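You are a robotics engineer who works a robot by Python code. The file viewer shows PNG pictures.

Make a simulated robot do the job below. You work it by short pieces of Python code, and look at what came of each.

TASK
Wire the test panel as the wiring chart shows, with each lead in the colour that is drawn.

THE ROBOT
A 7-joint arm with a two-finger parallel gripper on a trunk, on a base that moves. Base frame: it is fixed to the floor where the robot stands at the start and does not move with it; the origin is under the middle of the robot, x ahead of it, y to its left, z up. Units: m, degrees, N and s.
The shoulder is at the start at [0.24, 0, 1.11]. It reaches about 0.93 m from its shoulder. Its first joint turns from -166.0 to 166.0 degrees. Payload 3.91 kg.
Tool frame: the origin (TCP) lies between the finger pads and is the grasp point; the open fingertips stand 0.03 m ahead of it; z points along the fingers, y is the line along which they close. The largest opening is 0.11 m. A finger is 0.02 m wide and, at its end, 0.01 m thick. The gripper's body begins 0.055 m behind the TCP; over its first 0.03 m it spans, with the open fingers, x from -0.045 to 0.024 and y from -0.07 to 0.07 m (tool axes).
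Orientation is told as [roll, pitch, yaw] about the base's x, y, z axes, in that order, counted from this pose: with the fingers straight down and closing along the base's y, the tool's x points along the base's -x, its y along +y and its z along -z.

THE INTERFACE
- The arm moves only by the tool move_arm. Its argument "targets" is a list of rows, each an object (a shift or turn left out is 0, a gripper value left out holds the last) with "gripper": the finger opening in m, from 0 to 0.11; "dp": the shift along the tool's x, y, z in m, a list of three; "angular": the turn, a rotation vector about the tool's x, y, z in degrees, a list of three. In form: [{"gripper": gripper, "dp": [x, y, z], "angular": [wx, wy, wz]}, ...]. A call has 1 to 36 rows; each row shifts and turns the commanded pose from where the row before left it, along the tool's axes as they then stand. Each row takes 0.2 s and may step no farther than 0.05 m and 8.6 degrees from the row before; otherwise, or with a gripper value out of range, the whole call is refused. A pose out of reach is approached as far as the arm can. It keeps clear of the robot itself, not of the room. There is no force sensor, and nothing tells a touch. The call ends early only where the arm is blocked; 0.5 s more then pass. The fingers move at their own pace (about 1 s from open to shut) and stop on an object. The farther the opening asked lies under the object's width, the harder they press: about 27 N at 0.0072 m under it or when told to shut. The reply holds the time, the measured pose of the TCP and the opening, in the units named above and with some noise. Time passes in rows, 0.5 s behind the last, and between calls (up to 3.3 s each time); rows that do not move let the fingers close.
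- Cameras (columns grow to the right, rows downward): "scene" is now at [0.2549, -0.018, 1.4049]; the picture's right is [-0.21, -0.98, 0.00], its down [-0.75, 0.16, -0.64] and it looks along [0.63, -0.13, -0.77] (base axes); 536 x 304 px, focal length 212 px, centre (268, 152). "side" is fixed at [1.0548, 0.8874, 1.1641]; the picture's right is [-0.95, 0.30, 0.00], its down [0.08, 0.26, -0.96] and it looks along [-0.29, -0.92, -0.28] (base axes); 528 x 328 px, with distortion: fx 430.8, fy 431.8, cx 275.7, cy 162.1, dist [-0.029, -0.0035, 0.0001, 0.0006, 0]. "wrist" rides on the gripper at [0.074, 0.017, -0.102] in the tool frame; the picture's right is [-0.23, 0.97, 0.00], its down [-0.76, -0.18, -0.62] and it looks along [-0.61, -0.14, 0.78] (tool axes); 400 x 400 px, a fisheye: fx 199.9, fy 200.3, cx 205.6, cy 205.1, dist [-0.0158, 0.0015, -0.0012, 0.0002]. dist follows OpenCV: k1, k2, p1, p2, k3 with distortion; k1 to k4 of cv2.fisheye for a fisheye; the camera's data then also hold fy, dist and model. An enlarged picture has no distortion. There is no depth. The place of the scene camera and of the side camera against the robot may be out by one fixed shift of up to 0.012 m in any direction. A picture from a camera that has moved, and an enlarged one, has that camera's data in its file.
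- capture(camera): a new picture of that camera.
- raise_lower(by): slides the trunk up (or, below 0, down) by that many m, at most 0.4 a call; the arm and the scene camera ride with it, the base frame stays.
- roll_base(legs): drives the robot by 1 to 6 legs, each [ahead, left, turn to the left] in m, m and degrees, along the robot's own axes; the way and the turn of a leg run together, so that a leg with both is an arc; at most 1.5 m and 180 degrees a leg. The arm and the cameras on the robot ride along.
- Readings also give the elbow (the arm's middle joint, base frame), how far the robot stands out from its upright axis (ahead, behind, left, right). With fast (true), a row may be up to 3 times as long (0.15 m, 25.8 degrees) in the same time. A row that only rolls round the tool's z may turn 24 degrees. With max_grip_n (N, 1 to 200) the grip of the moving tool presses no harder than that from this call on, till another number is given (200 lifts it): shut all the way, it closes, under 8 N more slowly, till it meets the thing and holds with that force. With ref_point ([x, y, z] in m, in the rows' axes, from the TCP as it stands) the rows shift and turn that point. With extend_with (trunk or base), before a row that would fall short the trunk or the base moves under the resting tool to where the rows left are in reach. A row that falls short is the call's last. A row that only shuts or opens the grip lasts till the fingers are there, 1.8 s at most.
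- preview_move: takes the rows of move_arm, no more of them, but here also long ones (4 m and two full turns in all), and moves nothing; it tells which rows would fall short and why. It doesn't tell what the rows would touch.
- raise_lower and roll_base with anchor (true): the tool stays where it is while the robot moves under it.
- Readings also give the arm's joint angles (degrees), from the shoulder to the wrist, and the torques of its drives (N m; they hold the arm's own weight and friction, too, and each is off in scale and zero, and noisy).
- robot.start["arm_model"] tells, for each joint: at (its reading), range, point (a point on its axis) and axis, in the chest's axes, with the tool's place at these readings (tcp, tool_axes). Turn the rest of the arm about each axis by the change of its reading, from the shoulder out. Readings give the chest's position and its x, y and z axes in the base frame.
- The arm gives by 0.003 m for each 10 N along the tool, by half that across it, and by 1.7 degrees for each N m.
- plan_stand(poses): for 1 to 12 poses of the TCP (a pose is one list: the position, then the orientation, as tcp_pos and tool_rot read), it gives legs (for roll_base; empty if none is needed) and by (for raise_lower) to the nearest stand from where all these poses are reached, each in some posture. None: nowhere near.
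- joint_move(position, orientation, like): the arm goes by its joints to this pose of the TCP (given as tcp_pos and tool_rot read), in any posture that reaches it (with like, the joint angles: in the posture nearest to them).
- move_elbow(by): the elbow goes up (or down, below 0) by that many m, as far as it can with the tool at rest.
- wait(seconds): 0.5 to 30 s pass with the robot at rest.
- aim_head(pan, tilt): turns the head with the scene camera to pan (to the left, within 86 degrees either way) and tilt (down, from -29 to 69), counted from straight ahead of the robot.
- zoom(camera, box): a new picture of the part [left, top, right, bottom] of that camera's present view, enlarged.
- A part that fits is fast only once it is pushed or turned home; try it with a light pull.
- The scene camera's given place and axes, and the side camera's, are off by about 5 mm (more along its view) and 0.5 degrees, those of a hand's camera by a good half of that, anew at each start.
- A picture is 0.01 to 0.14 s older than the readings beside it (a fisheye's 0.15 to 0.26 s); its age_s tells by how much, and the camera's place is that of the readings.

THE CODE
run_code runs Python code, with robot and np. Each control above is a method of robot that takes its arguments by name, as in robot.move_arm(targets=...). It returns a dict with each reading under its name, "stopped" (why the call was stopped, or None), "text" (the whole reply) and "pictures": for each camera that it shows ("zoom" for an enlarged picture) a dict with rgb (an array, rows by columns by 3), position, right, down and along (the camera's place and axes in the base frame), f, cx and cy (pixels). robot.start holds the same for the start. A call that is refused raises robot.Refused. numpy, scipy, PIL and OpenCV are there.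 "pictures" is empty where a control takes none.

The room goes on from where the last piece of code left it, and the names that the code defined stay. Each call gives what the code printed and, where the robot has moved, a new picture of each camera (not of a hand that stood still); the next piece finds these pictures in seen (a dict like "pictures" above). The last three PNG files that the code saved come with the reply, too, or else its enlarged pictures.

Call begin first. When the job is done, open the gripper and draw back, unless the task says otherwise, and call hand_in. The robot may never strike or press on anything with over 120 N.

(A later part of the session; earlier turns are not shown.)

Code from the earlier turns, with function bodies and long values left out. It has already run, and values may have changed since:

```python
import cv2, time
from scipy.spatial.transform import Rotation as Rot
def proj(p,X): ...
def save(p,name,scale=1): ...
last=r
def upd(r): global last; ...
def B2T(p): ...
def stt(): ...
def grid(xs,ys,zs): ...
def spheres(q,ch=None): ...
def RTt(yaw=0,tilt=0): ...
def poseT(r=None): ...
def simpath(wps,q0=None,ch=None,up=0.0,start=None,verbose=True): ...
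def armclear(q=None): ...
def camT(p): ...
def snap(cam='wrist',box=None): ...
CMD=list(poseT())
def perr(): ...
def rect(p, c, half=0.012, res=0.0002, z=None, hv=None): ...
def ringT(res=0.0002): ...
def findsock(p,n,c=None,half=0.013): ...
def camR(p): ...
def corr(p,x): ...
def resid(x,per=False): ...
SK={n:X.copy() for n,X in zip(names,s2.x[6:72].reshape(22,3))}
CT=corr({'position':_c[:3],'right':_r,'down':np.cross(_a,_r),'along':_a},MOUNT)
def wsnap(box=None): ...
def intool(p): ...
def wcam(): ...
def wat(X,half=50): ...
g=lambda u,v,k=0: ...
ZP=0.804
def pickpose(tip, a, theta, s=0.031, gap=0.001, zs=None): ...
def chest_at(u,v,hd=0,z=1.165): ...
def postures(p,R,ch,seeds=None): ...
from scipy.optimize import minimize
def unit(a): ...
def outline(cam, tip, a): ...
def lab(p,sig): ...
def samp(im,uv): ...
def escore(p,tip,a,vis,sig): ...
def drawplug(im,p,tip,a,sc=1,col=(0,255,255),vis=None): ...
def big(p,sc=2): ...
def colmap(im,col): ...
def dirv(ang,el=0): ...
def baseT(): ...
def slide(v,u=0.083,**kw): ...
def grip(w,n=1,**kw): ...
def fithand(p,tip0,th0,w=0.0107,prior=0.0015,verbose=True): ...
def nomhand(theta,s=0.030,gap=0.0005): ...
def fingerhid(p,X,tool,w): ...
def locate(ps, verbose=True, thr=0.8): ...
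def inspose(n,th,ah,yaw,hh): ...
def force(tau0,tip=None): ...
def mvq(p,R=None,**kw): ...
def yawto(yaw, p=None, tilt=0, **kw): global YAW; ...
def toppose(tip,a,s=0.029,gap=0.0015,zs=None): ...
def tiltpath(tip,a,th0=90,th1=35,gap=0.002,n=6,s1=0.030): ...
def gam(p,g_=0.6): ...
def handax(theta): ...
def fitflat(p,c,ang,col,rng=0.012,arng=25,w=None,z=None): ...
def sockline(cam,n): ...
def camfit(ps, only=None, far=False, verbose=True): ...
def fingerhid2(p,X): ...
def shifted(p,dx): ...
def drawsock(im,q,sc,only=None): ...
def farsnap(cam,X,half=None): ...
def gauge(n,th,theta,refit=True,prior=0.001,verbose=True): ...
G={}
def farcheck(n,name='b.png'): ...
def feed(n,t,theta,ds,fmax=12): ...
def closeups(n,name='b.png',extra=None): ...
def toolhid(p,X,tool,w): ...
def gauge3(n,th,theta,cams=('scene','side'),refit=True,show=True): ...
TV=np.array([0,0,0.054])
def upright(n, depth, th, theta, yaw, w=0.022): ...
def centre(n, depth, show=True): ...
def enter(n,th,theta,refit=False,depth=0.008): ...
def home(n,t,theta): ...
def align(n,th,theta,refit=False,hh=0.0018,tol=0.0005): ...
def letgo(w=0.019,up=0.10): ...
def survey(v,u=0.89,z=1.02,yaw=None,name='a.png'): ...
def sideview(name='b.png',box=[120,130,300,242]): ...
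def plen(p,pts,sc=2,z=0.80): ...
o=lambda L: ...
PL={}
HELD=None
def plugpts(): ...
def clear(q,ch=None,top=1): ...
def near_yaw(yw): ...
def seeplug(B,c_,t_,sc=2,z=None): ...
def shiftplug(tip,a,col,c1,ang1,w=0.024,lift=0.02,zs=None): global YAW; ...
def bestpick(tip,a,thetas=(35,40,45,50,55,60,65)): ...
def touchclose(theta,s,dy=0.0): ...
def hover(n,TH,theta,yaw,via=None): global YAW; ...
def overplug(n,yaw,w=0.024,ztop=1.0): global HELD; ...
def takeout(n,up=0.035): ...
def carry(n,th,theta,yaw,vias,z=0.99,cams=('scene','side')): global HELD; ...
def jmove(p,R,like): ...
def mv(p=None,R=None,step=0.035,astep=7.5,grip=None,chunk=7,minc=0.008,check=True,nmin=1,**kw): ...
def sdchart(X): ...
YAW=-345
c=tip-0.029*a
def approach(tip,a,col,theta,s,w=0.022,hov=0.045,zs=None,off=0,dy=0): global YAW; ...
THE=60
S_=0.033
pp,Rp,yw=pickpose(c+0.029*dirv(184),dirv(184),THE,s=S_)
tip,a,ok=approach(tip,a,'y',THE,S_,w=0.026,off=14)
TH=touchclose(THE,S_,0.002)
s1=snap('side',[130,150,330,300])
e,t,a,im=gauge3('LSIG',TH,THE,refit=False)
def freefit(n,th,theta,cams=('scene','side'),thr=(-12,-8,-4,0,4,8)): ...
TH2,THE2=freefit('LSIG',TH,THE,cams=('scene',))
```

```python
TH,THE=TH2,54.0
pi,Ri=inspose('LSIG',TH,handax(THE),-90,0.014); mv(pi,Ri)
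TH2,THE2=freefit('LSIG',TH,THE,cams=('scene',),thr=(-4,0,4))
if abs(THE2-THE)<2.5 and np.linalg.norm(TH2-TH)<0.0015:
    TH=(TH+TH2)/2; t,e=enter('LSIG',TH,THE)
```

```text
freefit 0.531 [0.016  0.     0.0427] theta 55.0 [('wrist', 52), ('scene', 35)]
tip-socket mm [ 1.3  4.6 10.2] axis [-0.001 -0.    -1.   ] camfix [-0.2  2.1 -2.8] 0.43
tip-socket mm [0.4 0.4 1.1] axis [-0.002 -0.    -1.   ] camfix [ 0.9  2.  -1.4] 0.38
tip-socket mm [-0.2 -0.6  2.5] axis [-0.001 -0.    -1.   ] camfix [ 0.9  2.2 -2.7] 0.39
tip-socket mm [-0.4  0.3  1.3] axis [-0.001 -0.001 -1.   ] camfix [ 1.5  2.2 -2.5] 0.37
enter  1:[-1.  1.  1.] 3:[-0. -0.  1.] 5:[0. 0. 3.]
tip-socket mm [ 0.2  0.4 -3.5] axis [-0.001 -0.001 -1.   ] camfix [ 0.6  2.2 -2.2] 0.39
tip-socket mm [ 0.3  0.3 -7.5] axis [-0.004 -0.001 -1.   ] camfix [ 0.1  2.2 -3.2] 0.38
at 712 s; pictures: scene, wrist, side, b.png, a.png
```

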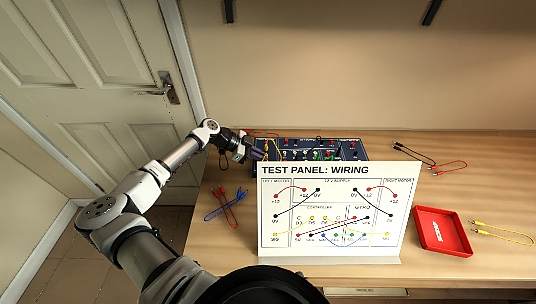

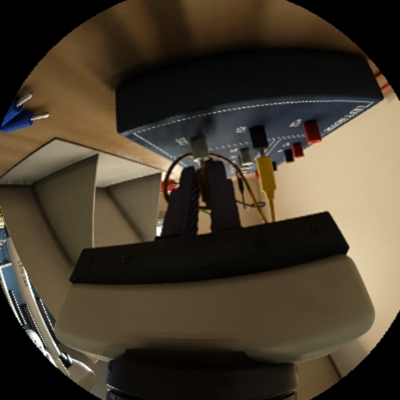

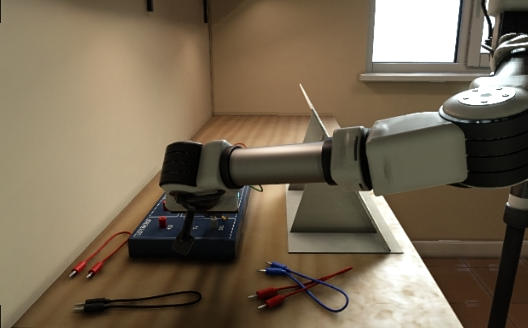

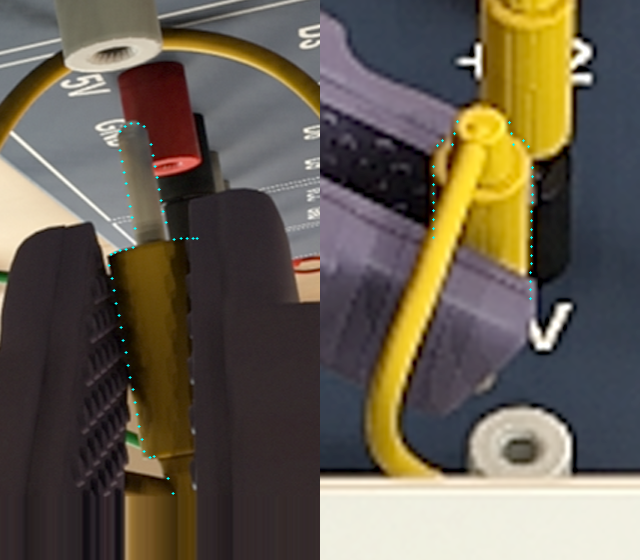

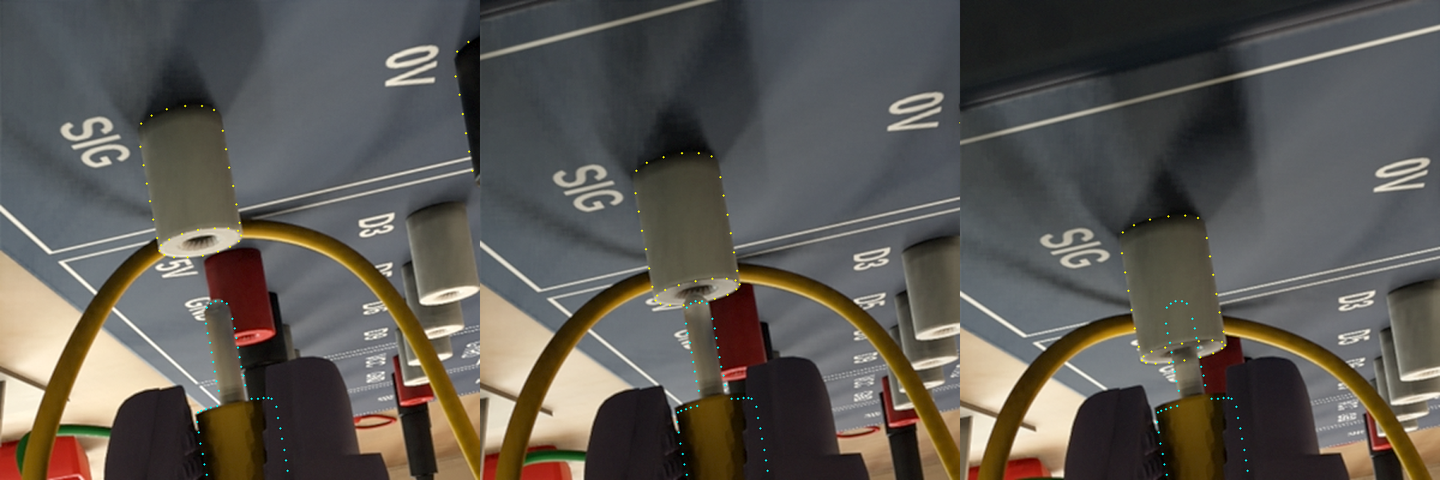

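```python
e=home('LSIG',t,THE)
letgo(0.022,0.11); mv([0.86,0.52,1.02],RTt(-90,0),grip=0.09); mv([0.87,0.36,1.02]); upd(robot.wait(seconds=1))
B=wsnap([120,30,300,210]); save(gam(big(B,2),0.8),'b.png'); sideview('c.png',box=[150,160,270,245])
```

```text
home  11:4 13:6 15:7 17:10 19:8 21:9 23:12 25:16
tip-socket mm [  0.3   1.  -14.6] axis [ 0.004 -0.021 -1.   ] camfix [ 0.5  2.3 -1.9] 0.39
tip-socket mm [  0.2   1.4 -14.5] axis [-0.002  0.007 -1.   ] camfix [ 0.7  2.  -0.4] 0.39
light pull -2.7 N, moved 0.1 mm
tip-socket mm [  0.2   1.2 -14.8] axis [ 0.001  0.    -1.   ] camfix [-0.4  2.1 -2.2] 0.39
0.0219
pose err mm [ 4.4  4.2 -4.2] deg [ 0.3 -0.1  0.4]
at 727 s; pictures: scene, wrist, side, a.png, b.png, c.png
```

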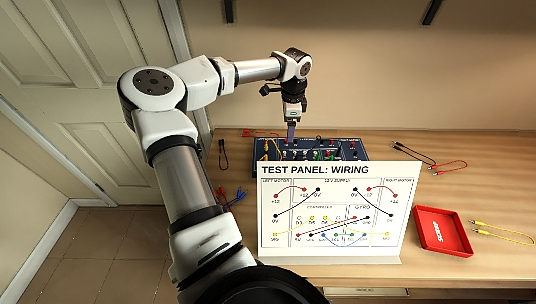

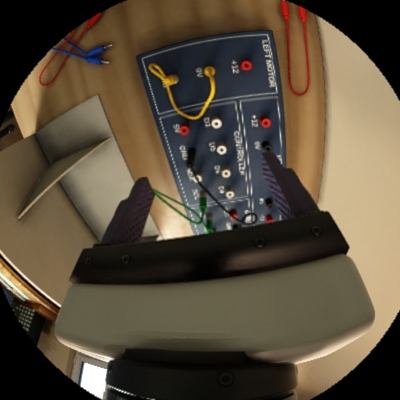

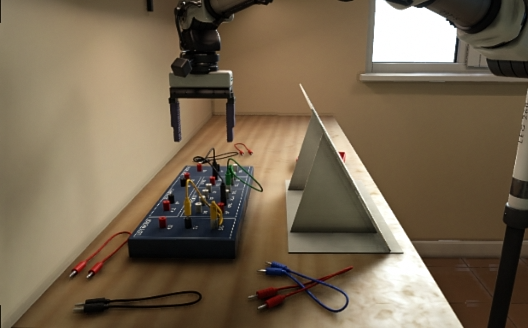

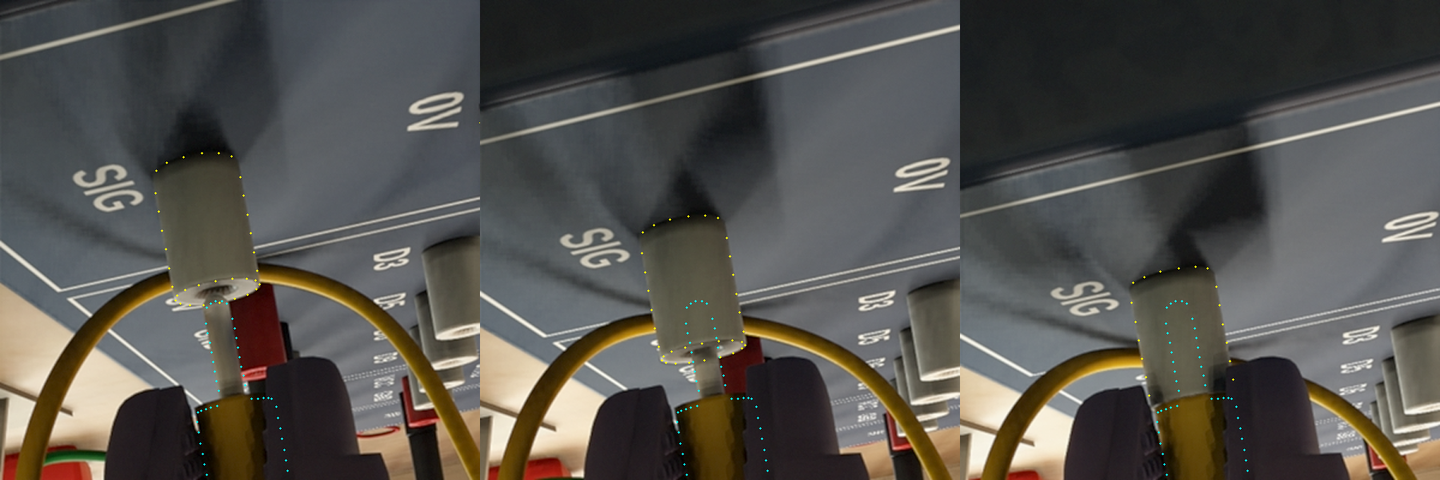

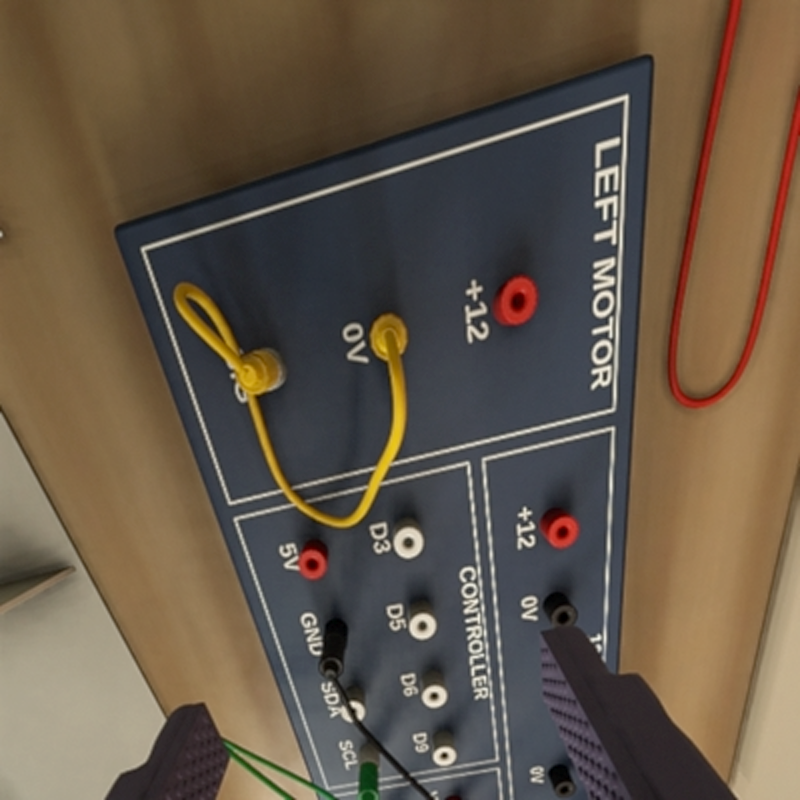

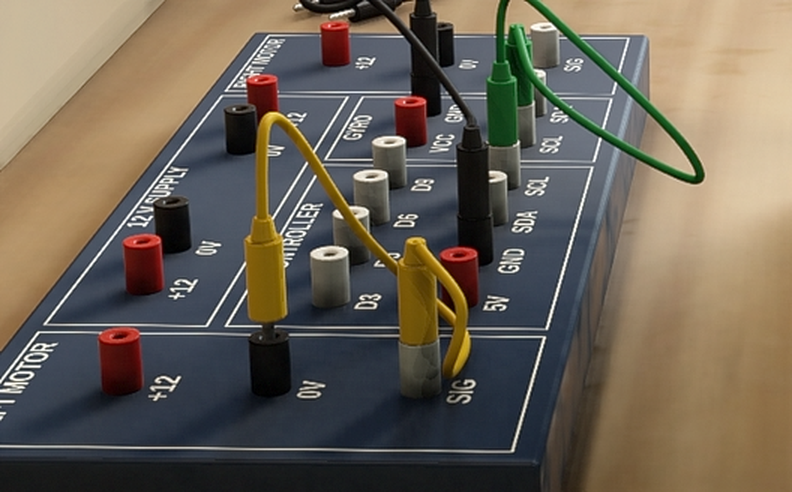

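```python
CMD[0]=CMD[0]+[0.001,0.001,-0.002]; CMD[1]=Rot.from_rotvec(np.radians([0.15,0.1,0.3])).as_matrix()@CMD[1]
overplug('L0V',-100,w=0.022,ztop=1.01)
th,THE=takeout('L0V')
carry('D5',th,THE,-250,[(-170,[0.90,0.39,0.98])],z=0.98)
sideview('a.png',box=[150,140,280,245])
```

```text
tip-socket mm [ 2.6  0.4 21.9] axis [-0.003 -0.002 -1.   ] camfix [ 1.   0.7 -0.2] 0.43
tip-socket mm [-0.1  0.3 -9.5] axis [-0.005 -0.003 -1.   ] camfix [ 0.7  0.4 -1. ] 0.44
tip-socket mm [-0.   0.5 -7.3] axis [-0.003 -0.002 -1.   ] camfix [-0.1  1.2 -1.3] 0.44
tip-socket mm [-1.  -0.5 -7.5] axis [-0.004 -0.003 -1.   ] camfix [ 0.8  2.  -0.6] 0.45
0.011 0.011
tip-socket mm [ 0.1 -0.6 -8.6] axis [-0.004 -0.004 -1.   ] camfix [ 0.7  0.9 -0.9] 0.43
pull  [ 0. -2. -2.] [-1. -1.  0.] [ 0.  0. -0.] [-0.  0.  0.] [-0.  0. -0.]
fithand 0.309 [ 0.66 -0.38  0.44 -0.02 -0.05] tip [ 0.0006 -0.0001  0.054 ] theta 0.9
from socket [0.0005 0.     0.0533] -> tip [0.0006 0.     0.0539] theta 0.9
t 748.3 T tcp [0.891  0.3274 0.9225] z [-0.004  0.017 -1.   ] x [ 0.345 -0.938 -0.017] w 0.011 q [-25.0, 106.8, 116.8, 83.6, 69.0, 67.4, 19.5] elb [0.652 0.56  1.257] wr [0.893 0.322 1.127]
[(0.049, 'plugs', 'body'), (0.085, 'plugs', 'neck')]
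tip-socket mm [ 0.7 -1.  12.2] axis [ 0.003  0.002 -1.   ] camfix [ 0.1 -1.8 -1.1] 0.47
  3-view [ 0.9 -1.1 12.1] axis [-0.001  0.012 -1.   ] bias [ 0.3 -0.2 -0.1 -0.3] [('scene', 23), ('side', 58)]
3-view tip in hand [ 0.0009 -0.0002  0.0541] theta 0.3
at 749 s; pictures: scene, wrist, side, c.png, b.png, a.png
```

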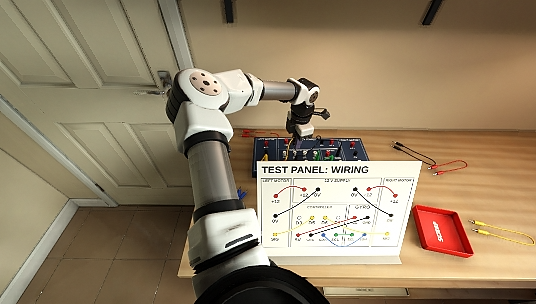

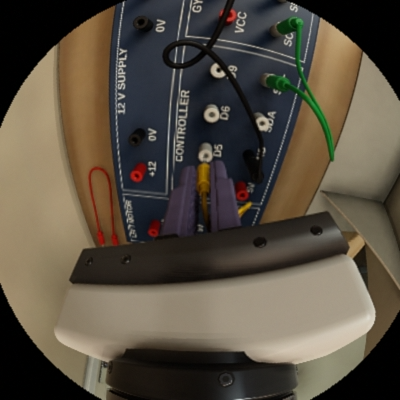

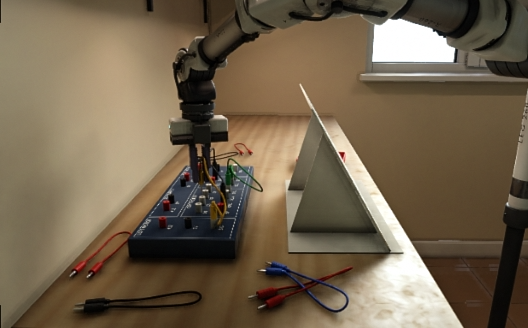

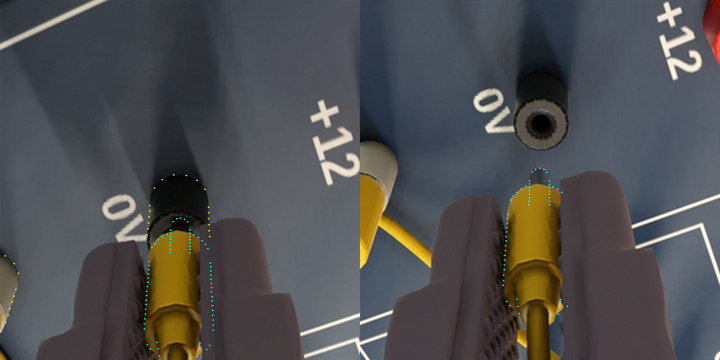

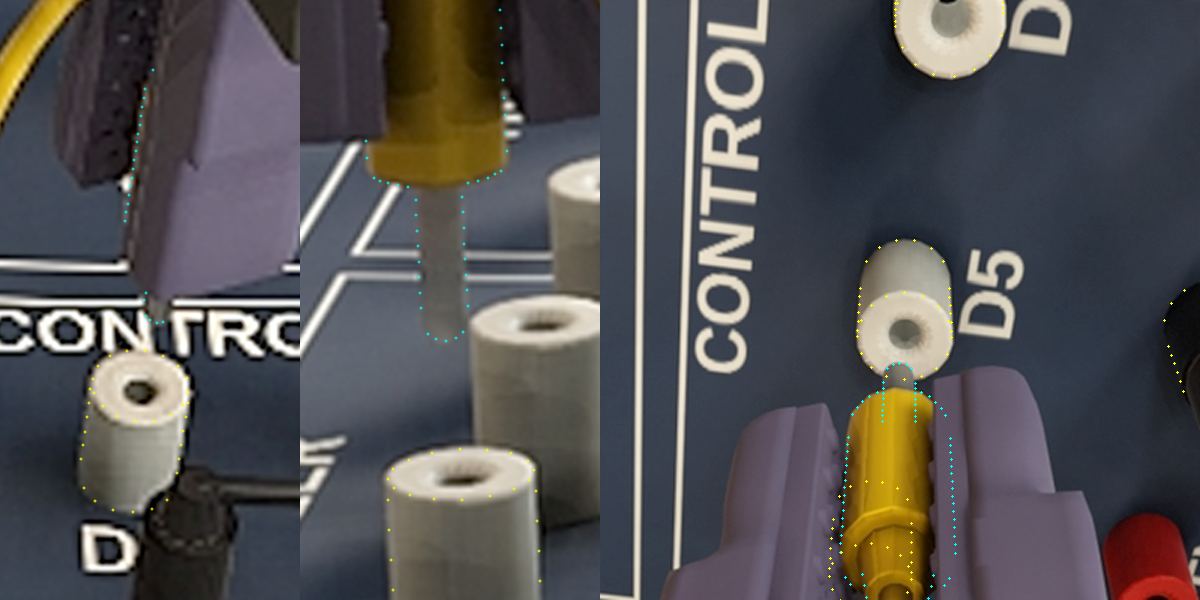

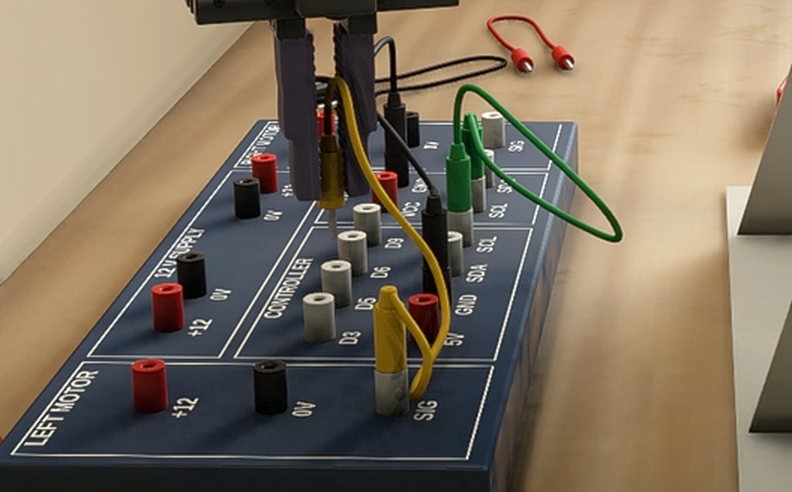

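```python
t,e=enter('D5',th,THE); e=home('D5',t,THE); letgo(up=0.11)
mv([0.86,0.42,1.0],RTt(-250,0),grip=0.06); upd(robot.wait(seconds=0.8)); B=wat(SK['LSIG']+[0.0,-0.03,0.02],70); save(gam(big(B,1.5),0.8),'b.png')
sideview('c.png',box=[170,170,258,240])
```

```text
tip-socket mm [ 0.7 -1.  12.4] axis [ 0.003  0.002 -1.   ] camfix [-0.  -1.8 -1.1] 0.48
tip-socket mm [-0.2  1.3  1. ] axis [ 0.002  0.001 -1.   ] camfix [ 0.8 -0.5 -1.4] 0.48
tip-socket mm [ 0.5 -1.   2.1] axis [ 0.002  0.001 -1.   ] camfix [ 0.2 -0.6 -0.5] 0.47
tip-socket mm [0.2 1.  0.9] axis [ 0.002  0.003 -1.   ] camfix [-0.  -1.4 -0.7] 0.47
tip-socket mm [-0.8 -0.3  1.3] axis [ 0.003  0.001 -1.   ] camfix [ 0.2 -0.9 -1.1] 0.47
tip-socket mm [0.8 1.3 1.1] axis [ 0.001  0.002 -1.   ] camfix [ 0.3 -1.1 -1.3] 0.46
tip-socket mm [-0.1 -0.3  2. ] axis [ 0.001  0.    -1.   ] camfix [-1.3 -0.5  0.1] 0.47
enter  1:[-0. -0.  0.] 3:[-1. -0.  1.] 5:[-0. -0.  1.]
tip-socket mm [-0.2 -0.  -4.1] axis [ 0.002  0.    -1.   ] camfix [-0.7  0.1 -1.4] 0.47
tip-socket mm [-0.3 -0.  -7.9] axis [ 0.007  0.004 -1.   ] camfix [ 0.7 -0.7  0.3] 0.47
home  11:3 13:5 15:7 17:9 19:8 21:8 23:10 25:13 27:17
tip-socket mm [ -0.2   0.1 -16.3] axis [ 0.004  0.002 -1.   ] camfix [ 0.2 -1.  -1.4] 0.48
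tip-socket mm [ -0.2   0.  -16.2] axis [ 0.002  0.007 -1.   ] camfix [-1.  -0.7 -0.5] 0.48
light pull -1.7 N, moved 0.1 mm
tip-socket mm [ -0.3   0.  -16.3] axis [ 0.003  0.003 -1.   ] camfix [ 0.2 -0.3 -1.2] 0.48
0.0187
at 778 s; pictures: scene, wrist, side, a.png, b.png, c.png
```

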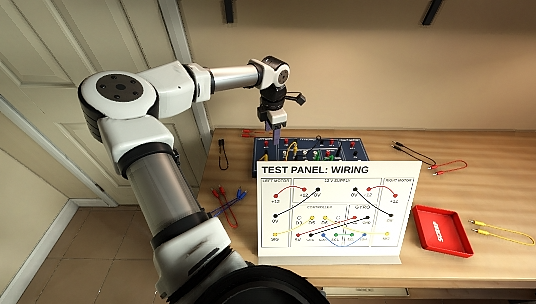

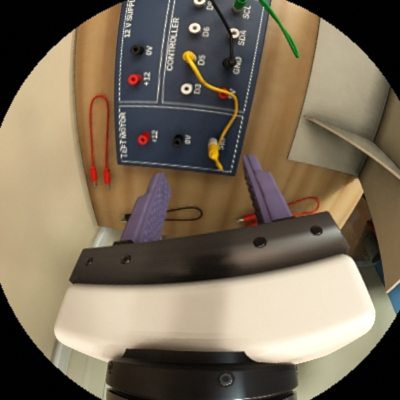

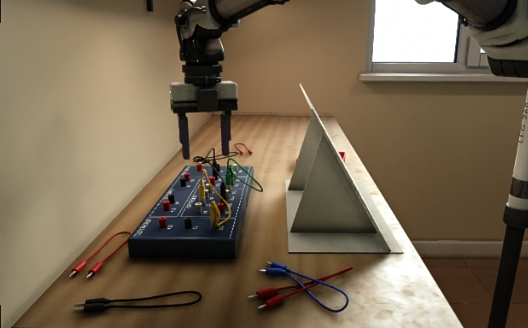

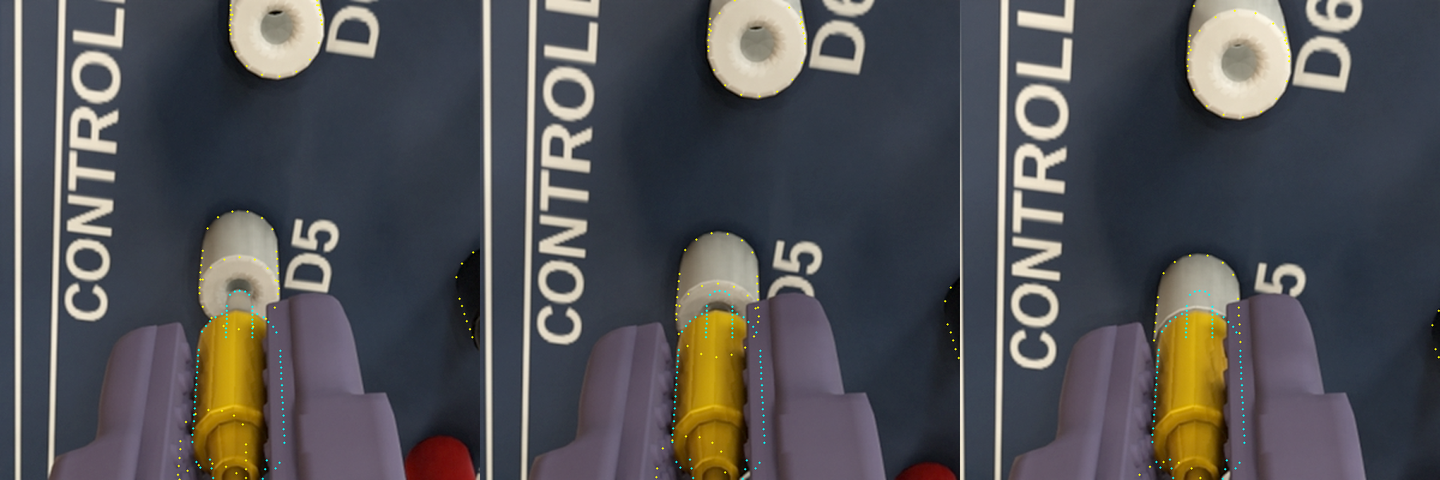

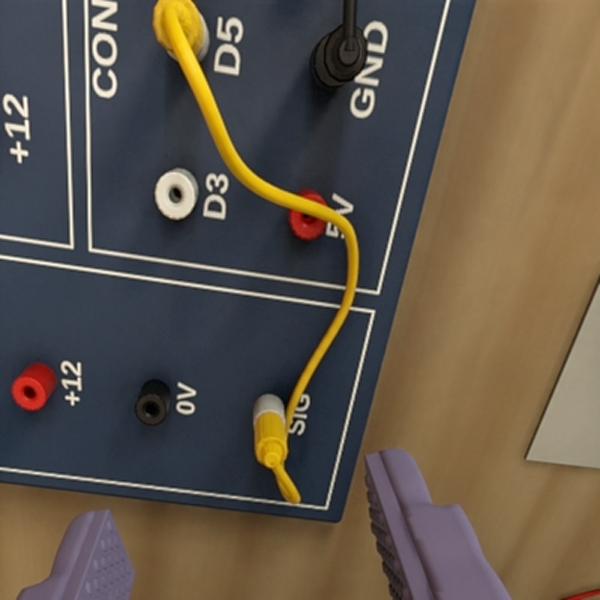

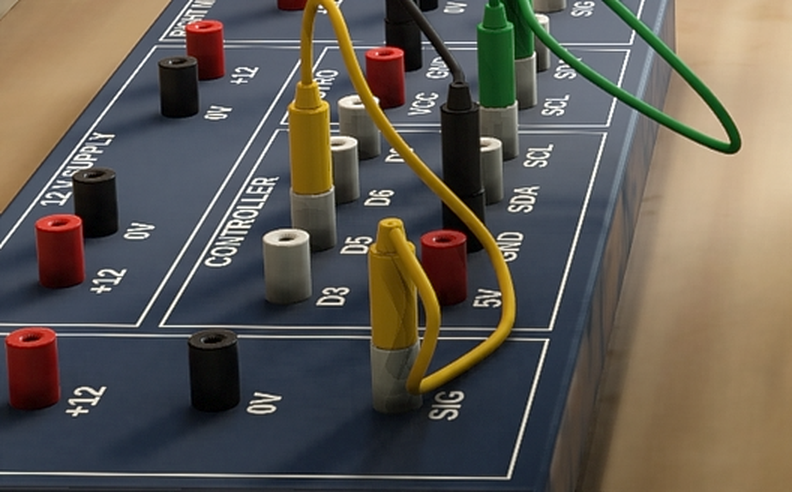

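```python
def repress(n,yaw,w=0.020):
    global HELD
    overplug(n,yaw,w=w,ztop=1.0); print(grip(0.0),grip(0.0))
    e0,_,_,im0=gauge(n,TV,0,refit=False); p0=CMD[0].copy(); tau0=np.array(last['joint torques']); s=''
    for d in np.arange(0.002,0.0131,0.002):
        mvq(p0-[0,0,d]); F=force(tau0,SK[n]); s+=' %.0f'%F[2]
        if F[2]>15: break
    mvq(p0-[0,0,0.001]); e1,_,_,im1=gauge(n,TV,0,refit=False); print('press',s,'moved %.1f mm'%((e1-e0)[2]*1e3))
    save(np.hstack([im0,im1]),'a.png',0.7); letgo(up=0.11); HELD=None
repress('LSIG',-245)
yawto(-180,[0.70,0.58,0.97],grip=0.09); mv([0.62,0.58,0.97]); upd(robot.wait(seconds=0.8)); stt()
B=wsnap([125,40,305,220]); save(gam(big(B,2),0.8),'b.png'); sideview('c.png',box=[245,245,365,320])
```

```text
tip-socket mm [-0.2  1.  12.3] axis [ 0.     0.001 -1.   ] camfix [ 0.  -0.9 -0.8] 0.47
tip-socket mm [  1.4   0.8 -15.9] axis [-0.001  0.001 -1.   ] camfix [-0.7 -0.  -1.8] 0.48
tip-socket mm [  0.3  -0.2 -15.7] axis [-0.     0.002 -1.   ] camfix [-0.7 -0.2 -1.5] 0.48
0.0108 0.0108
tip-socket mm [  0.2  -0.3 -15.7] axis [-0.001  0.002 -1.   ] camfix [-0.6 -0.2 -1.6] 0.47
tip-socket mm [  0.1  -0.4 -15.7] axis [ 0.005  0.002 -1.   ] camfix [-1.5 -0.1 -0.9] 0.47
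press  4 8 11 15 18 moved -0.1 mm
0.0188
t 797.4 T tcp [0.6205 0.5813 0.9682] z [ 0.002 -0.002 -1.   ] x [1.    0.002 0.002] w 0.0906 q [-92.5, 108.4, 97.0, 136.9, 82.0, 71.8, -42.3] elb [0.342 0.787 1.28 ] wr [0.621 0.581 1.175]
at 797 s; pictures: scene, wrist, side, a.png, b.png, c.png
```

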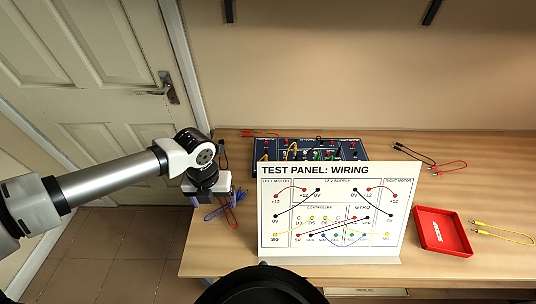

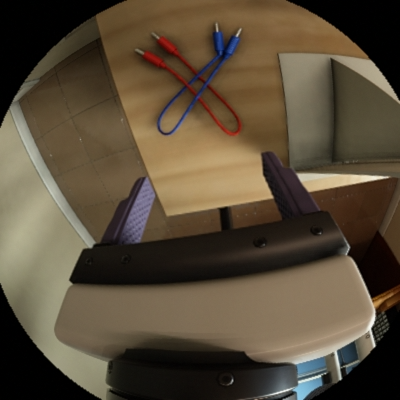

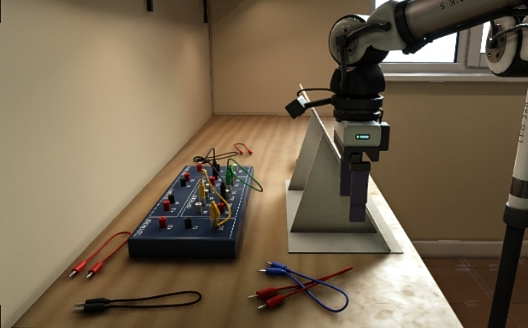

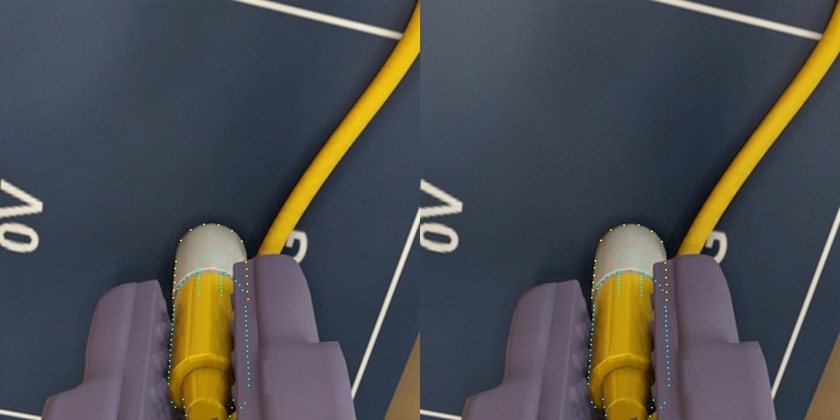

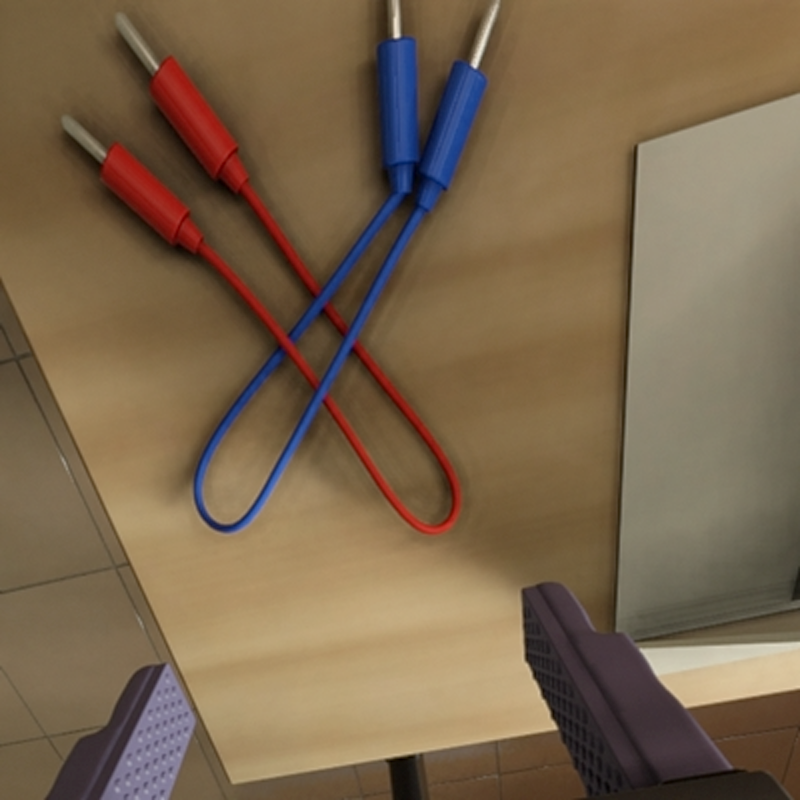

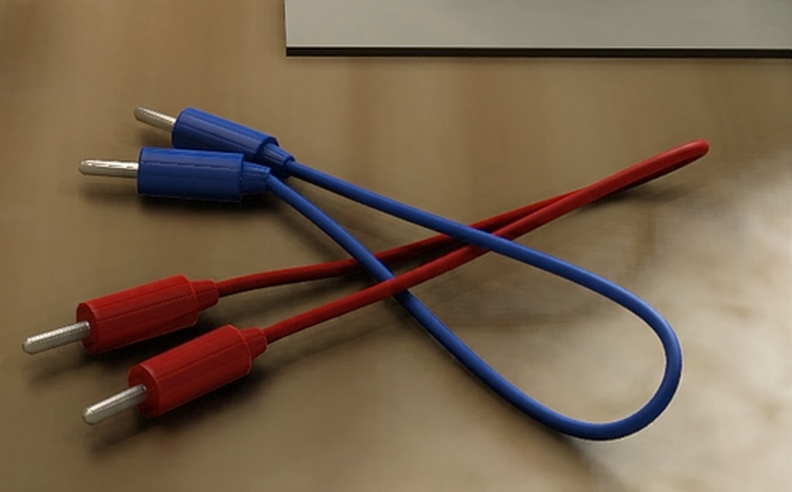

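```python
PL['bo']=seeplug(B,(399,100),(395,10)); PL['bi']=seeplug(B,(455,125),(497,5)); PL['ro']=seeplug(B,(146,192),(65,119)); PL['ri']=seeplug(B,(195,117),(118,16))
mv([0.735,0.56,0.93],RTt(-180),grip=0.05); upd(robot.wait(seconds=0.7))
A=wat([0.745,0.53,ZP],40); im=big(A,1.5)
for k in('bo','bi'):
    tip,a=PL[k]; PL[k]=fitflat(A,tip-0.029*a,np.degrees(np.arctan2(a[1],a[0])),'b',w=0.05,rng=0.004,arng=9); drawplug(im,A,*PL[k],1.5)
save(gam(im,0.8),'a.png')
```

```text
plug at [0.7362 0.5388 0.804 ] heading -6
plug at [0.727  0.5225 0.804 ] heading -34
plug at [0.7345 0.6243 0.804 ] heading 40
plug at [0.747  0.6019 0.804 ] heading 30
fitflat edge 0.41 tip [0.7641 0.5354 0.804 ] ang -6.4
fitflat edge 0.41 tip [0.7509 0.5071 0.804 ] ang -34.5
at 799 s; pictures: scene, wrist, side, a.png
```

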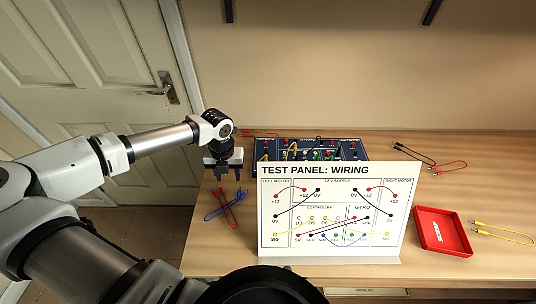

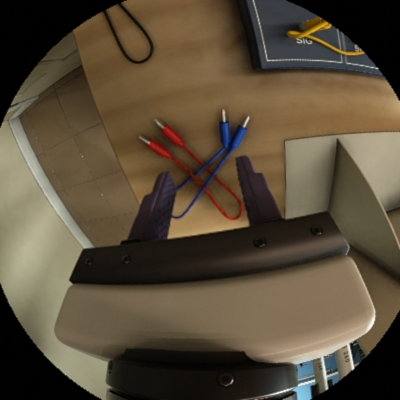

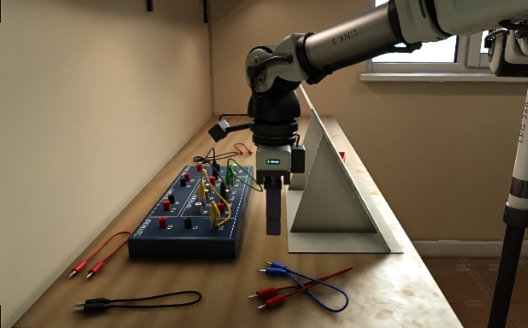

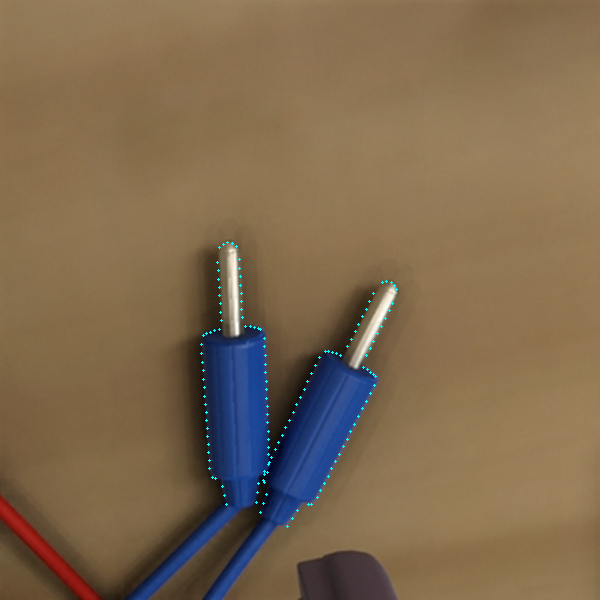

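```python
tip,a=PL['bo']; pp,Rp,yw=toppose(tip,a,s=0.0035,gap=0.001); YAW=near_yaw(yw)
mv(pp+[0,0,0.04],Rp,grip=0.013); mv(pp+[0,0,0.014],step=0.012); upd(robot.wait(seconds=0.6))
A=wat(tip-0.02*a,40); t2,a2=fitflat(A,tip-0.029*a,-6,'b',w=last['width'],rng=0.004,arng=9)
pp,Rp,yw=toppose(t2,a2,s=0.0035,gap=0.001); mv(pp,Rp,step=0.006); print(grip(0.0,max_grip_n=10),grip(0.0))
mv(pp+[0.004,0.026,0.002],step=0.008); mv(CMD[0]-[0,0,0.002]); print(grip(0.014,max_grip_n=200)); mv(CMD[0]+[-0.02,-0.02,0.08],step=0.02,grip=0.05); upd(robot.wait(seconds=0.7))
A=wat([0.74,0.54,ZP],50); im=big(A,1.5)
tip,a=PL['bi']; PL['bi']=fitflat(A,tip-0.029*a,-34,'b',w=0.05,rng=0.008,arng=20); drawplug(im,A,*PL['bi'],1.5)
save(gam(im,0.8),'a.png'); bestpick(*PL['bi'],(45,52,60))
```

```text
fitflat edge 0.49 tip [0.7639 0.5358 0.804 ] ang -6.9
0.0031 0.0031
0.014
fitflat edge 0.42 tip [0.7454 0.5141 0.804 ] ang -39.3
45 -219 (0.012, 'chart', 'body') err 0.000 lim 15 [-85. 100. 132. 126. 136.   7. -31.]
52 -219 (0.012, 'chart', 'body') err 0.000 lim 16 [-80. 104. 131. 126. 126.  11. -27.]
60 -219 (0.01, 'chart', 'body') err 0.000 lim 12 [-71. 112. 135. 126. 121.  12. -32.]
at 813 s; pictures: scene, wrist, side, a.png
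```

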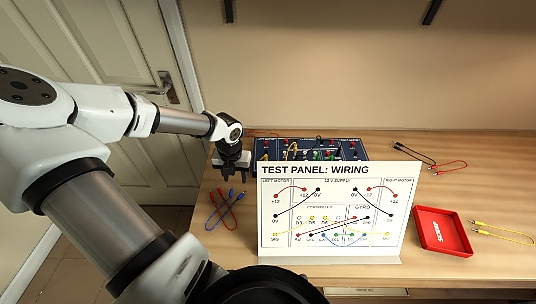

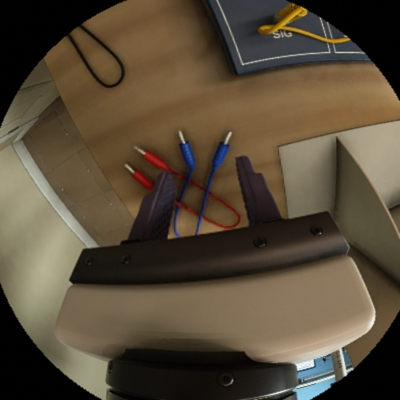

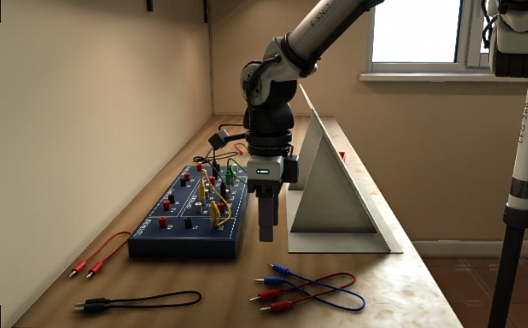

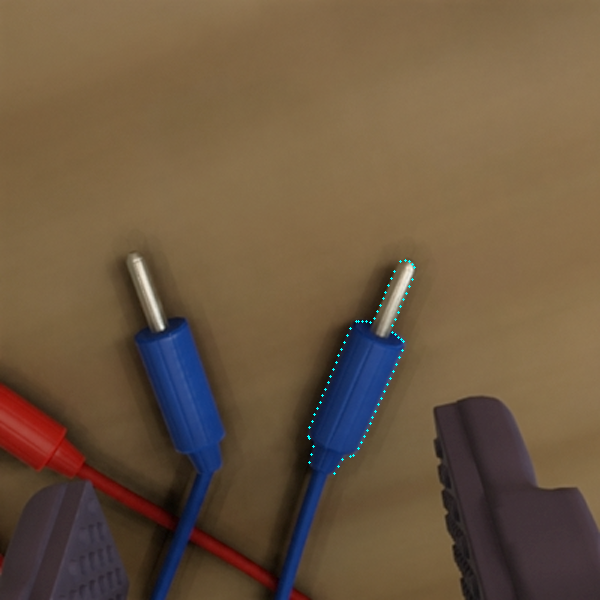

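```python
upd(robot.move_elbow(by=-0.12)); stt()
THE=55;S_=0.034; tip,a=PL['bi']; pp,Rp,yw=pickpose(tip,a,THE,s=S_)
simpath([(pp+[0,0.02,0.09],Rp),(pp,Rp)])
mv(pp+[0,0.02,0.09],Rp,grip=0.02,astep=5); stt()
tip,a,ok=approach(tip,a,'b',THE,S_,w=0.020); print(ok); stt()
```

```text
t 814.3 T tcp [0.7436 0.543  0.9077] z [ 0.     0.002 -1.   ] x [ 0.993 -0.117 -0.   ] w 0.0501 q [-69.8, 99.4, 104.6, 116.8, 87.9, 72.8, -38.9] elb [0.48  0.765 1.22 ] wr [0.742 0.544 1.114]
  sim [0.712 0.561 0.919] (0.016, 'chart', 'body') err 0.0001 lim 43 [-97.  89. 104. 130.  95.  45.   7.] elb [0.31 0.8  1.16]
  sim [0.712 0.541 0.829] (0.025, 'chart', 'body') err 0.0000 lim 32 [-94.  81. 115. 127. 111.  41.   3.] elb [0.33 0.8  1.1 ]
t 818.4 T tcp [0.7131 0.5643 0.919 ] z [ 0.446 -0.36  -0.819] x [ 0.636 -0.517  0.574] w 0.02 q [-94.6, 100.1, 109.5, 130.3, 90.7, 33.7, 6.8] elb [0.327 0.802 1.222] wr [0.621 0.638 1.087]
fitflat edge 0.36 tip [0.7458 0.5126 0.804 ] ang -40.9
fitflat edge 0.35 tip [0.7474 0.5134 0.804 ] ang -39.1
force [-0.2  0.9  0.5] (array([-1.9,  1.1,  1.3]), array([ 0.06, -0.18, -0.01]))
fitflat edge 0.36 tip [0.7475 0.5121 0.804 ] ang -39.2
grasp point off mm [0.8 0.6 4. ] deg -0.1
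True
t 822.3 T tcp [0.7122 0.5416 0.8316] z [ 0.448 -0.361 -0.818] x [ 0.634 -0.517  0.575] w 0.02 q [-89.8, 90.4, 119.8, 126.7, 110.6, 31.3, -3.1] elb [0.354 0.803 1.153] wr [0.622 0.616 0.999]
at 822 s; pictures: scene, wrist, side, a.png
```

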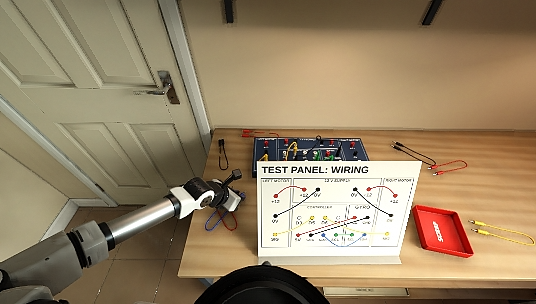

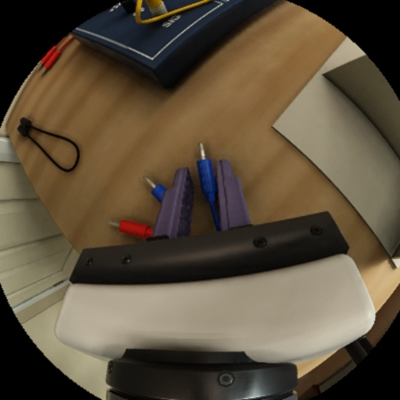

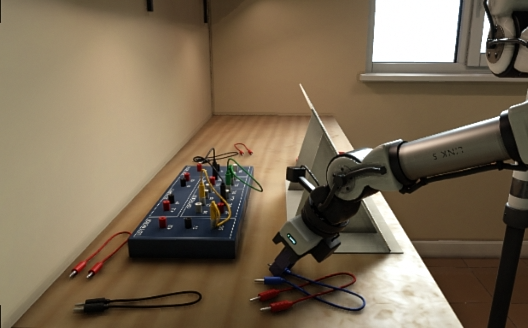

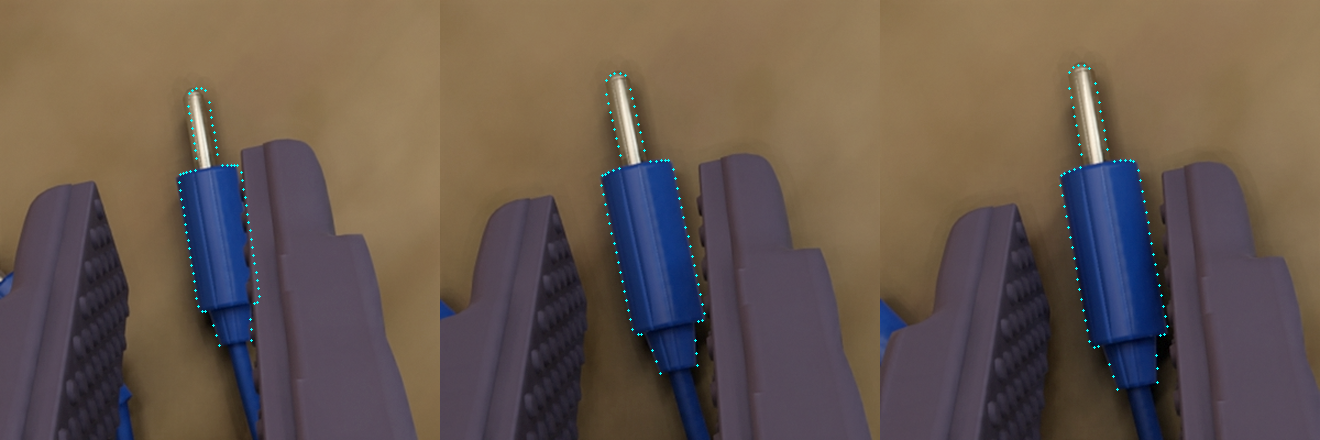

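```python
mvq(CMD[0]+0.002*a)
TH=touchclose(THE,S_)
ims=[]
for p_,tl in (([0.72,0.56,0.98],-25),([0.72,0.56,1.07],-15),([0.72,0.56,1.13],-15)):
    mv(p_,RTt(YAW,tl),step=0.012); upd(robot.wait(seconds=0.5)); ims.append(gam(snap('side',[220,170,400,320]),0.8)[:,70:480])
save(np.hstack(ims),'b.png',1.3); stt()
```

```text
touch  -2.0 -1.9 1.9 w 0.0106 0.0106
fithand 0.331 [-0.77 -0.11 -1.63 -0.   -0.01] tip [ 0.0193 -0.      0.046 ] theta 51.7
fithand 0.377 [-0.79 -0.19 -1.28 -0.01 -0.07] tip [ 0.0195 -0.0001  0.0457] theta 52.4
w 0.0106
TH [0.02   0.     0.0443] slide mm -1.2
t 838.5 T tcp [0.7193 0.5632 1.1308] z [ 0.203 -0.169 -0.965] x [ 0.745 -0.612  0.264] w 0.0106 q [-88.1, 108.8, 73.6, 119.8, 64.5, 78.8, 4.1] elb [0.366 0.779 1.286] wr [0.678 0.596 1.328]
at 839 s; pictures: scene, wrist, side, c.png, b.png
```

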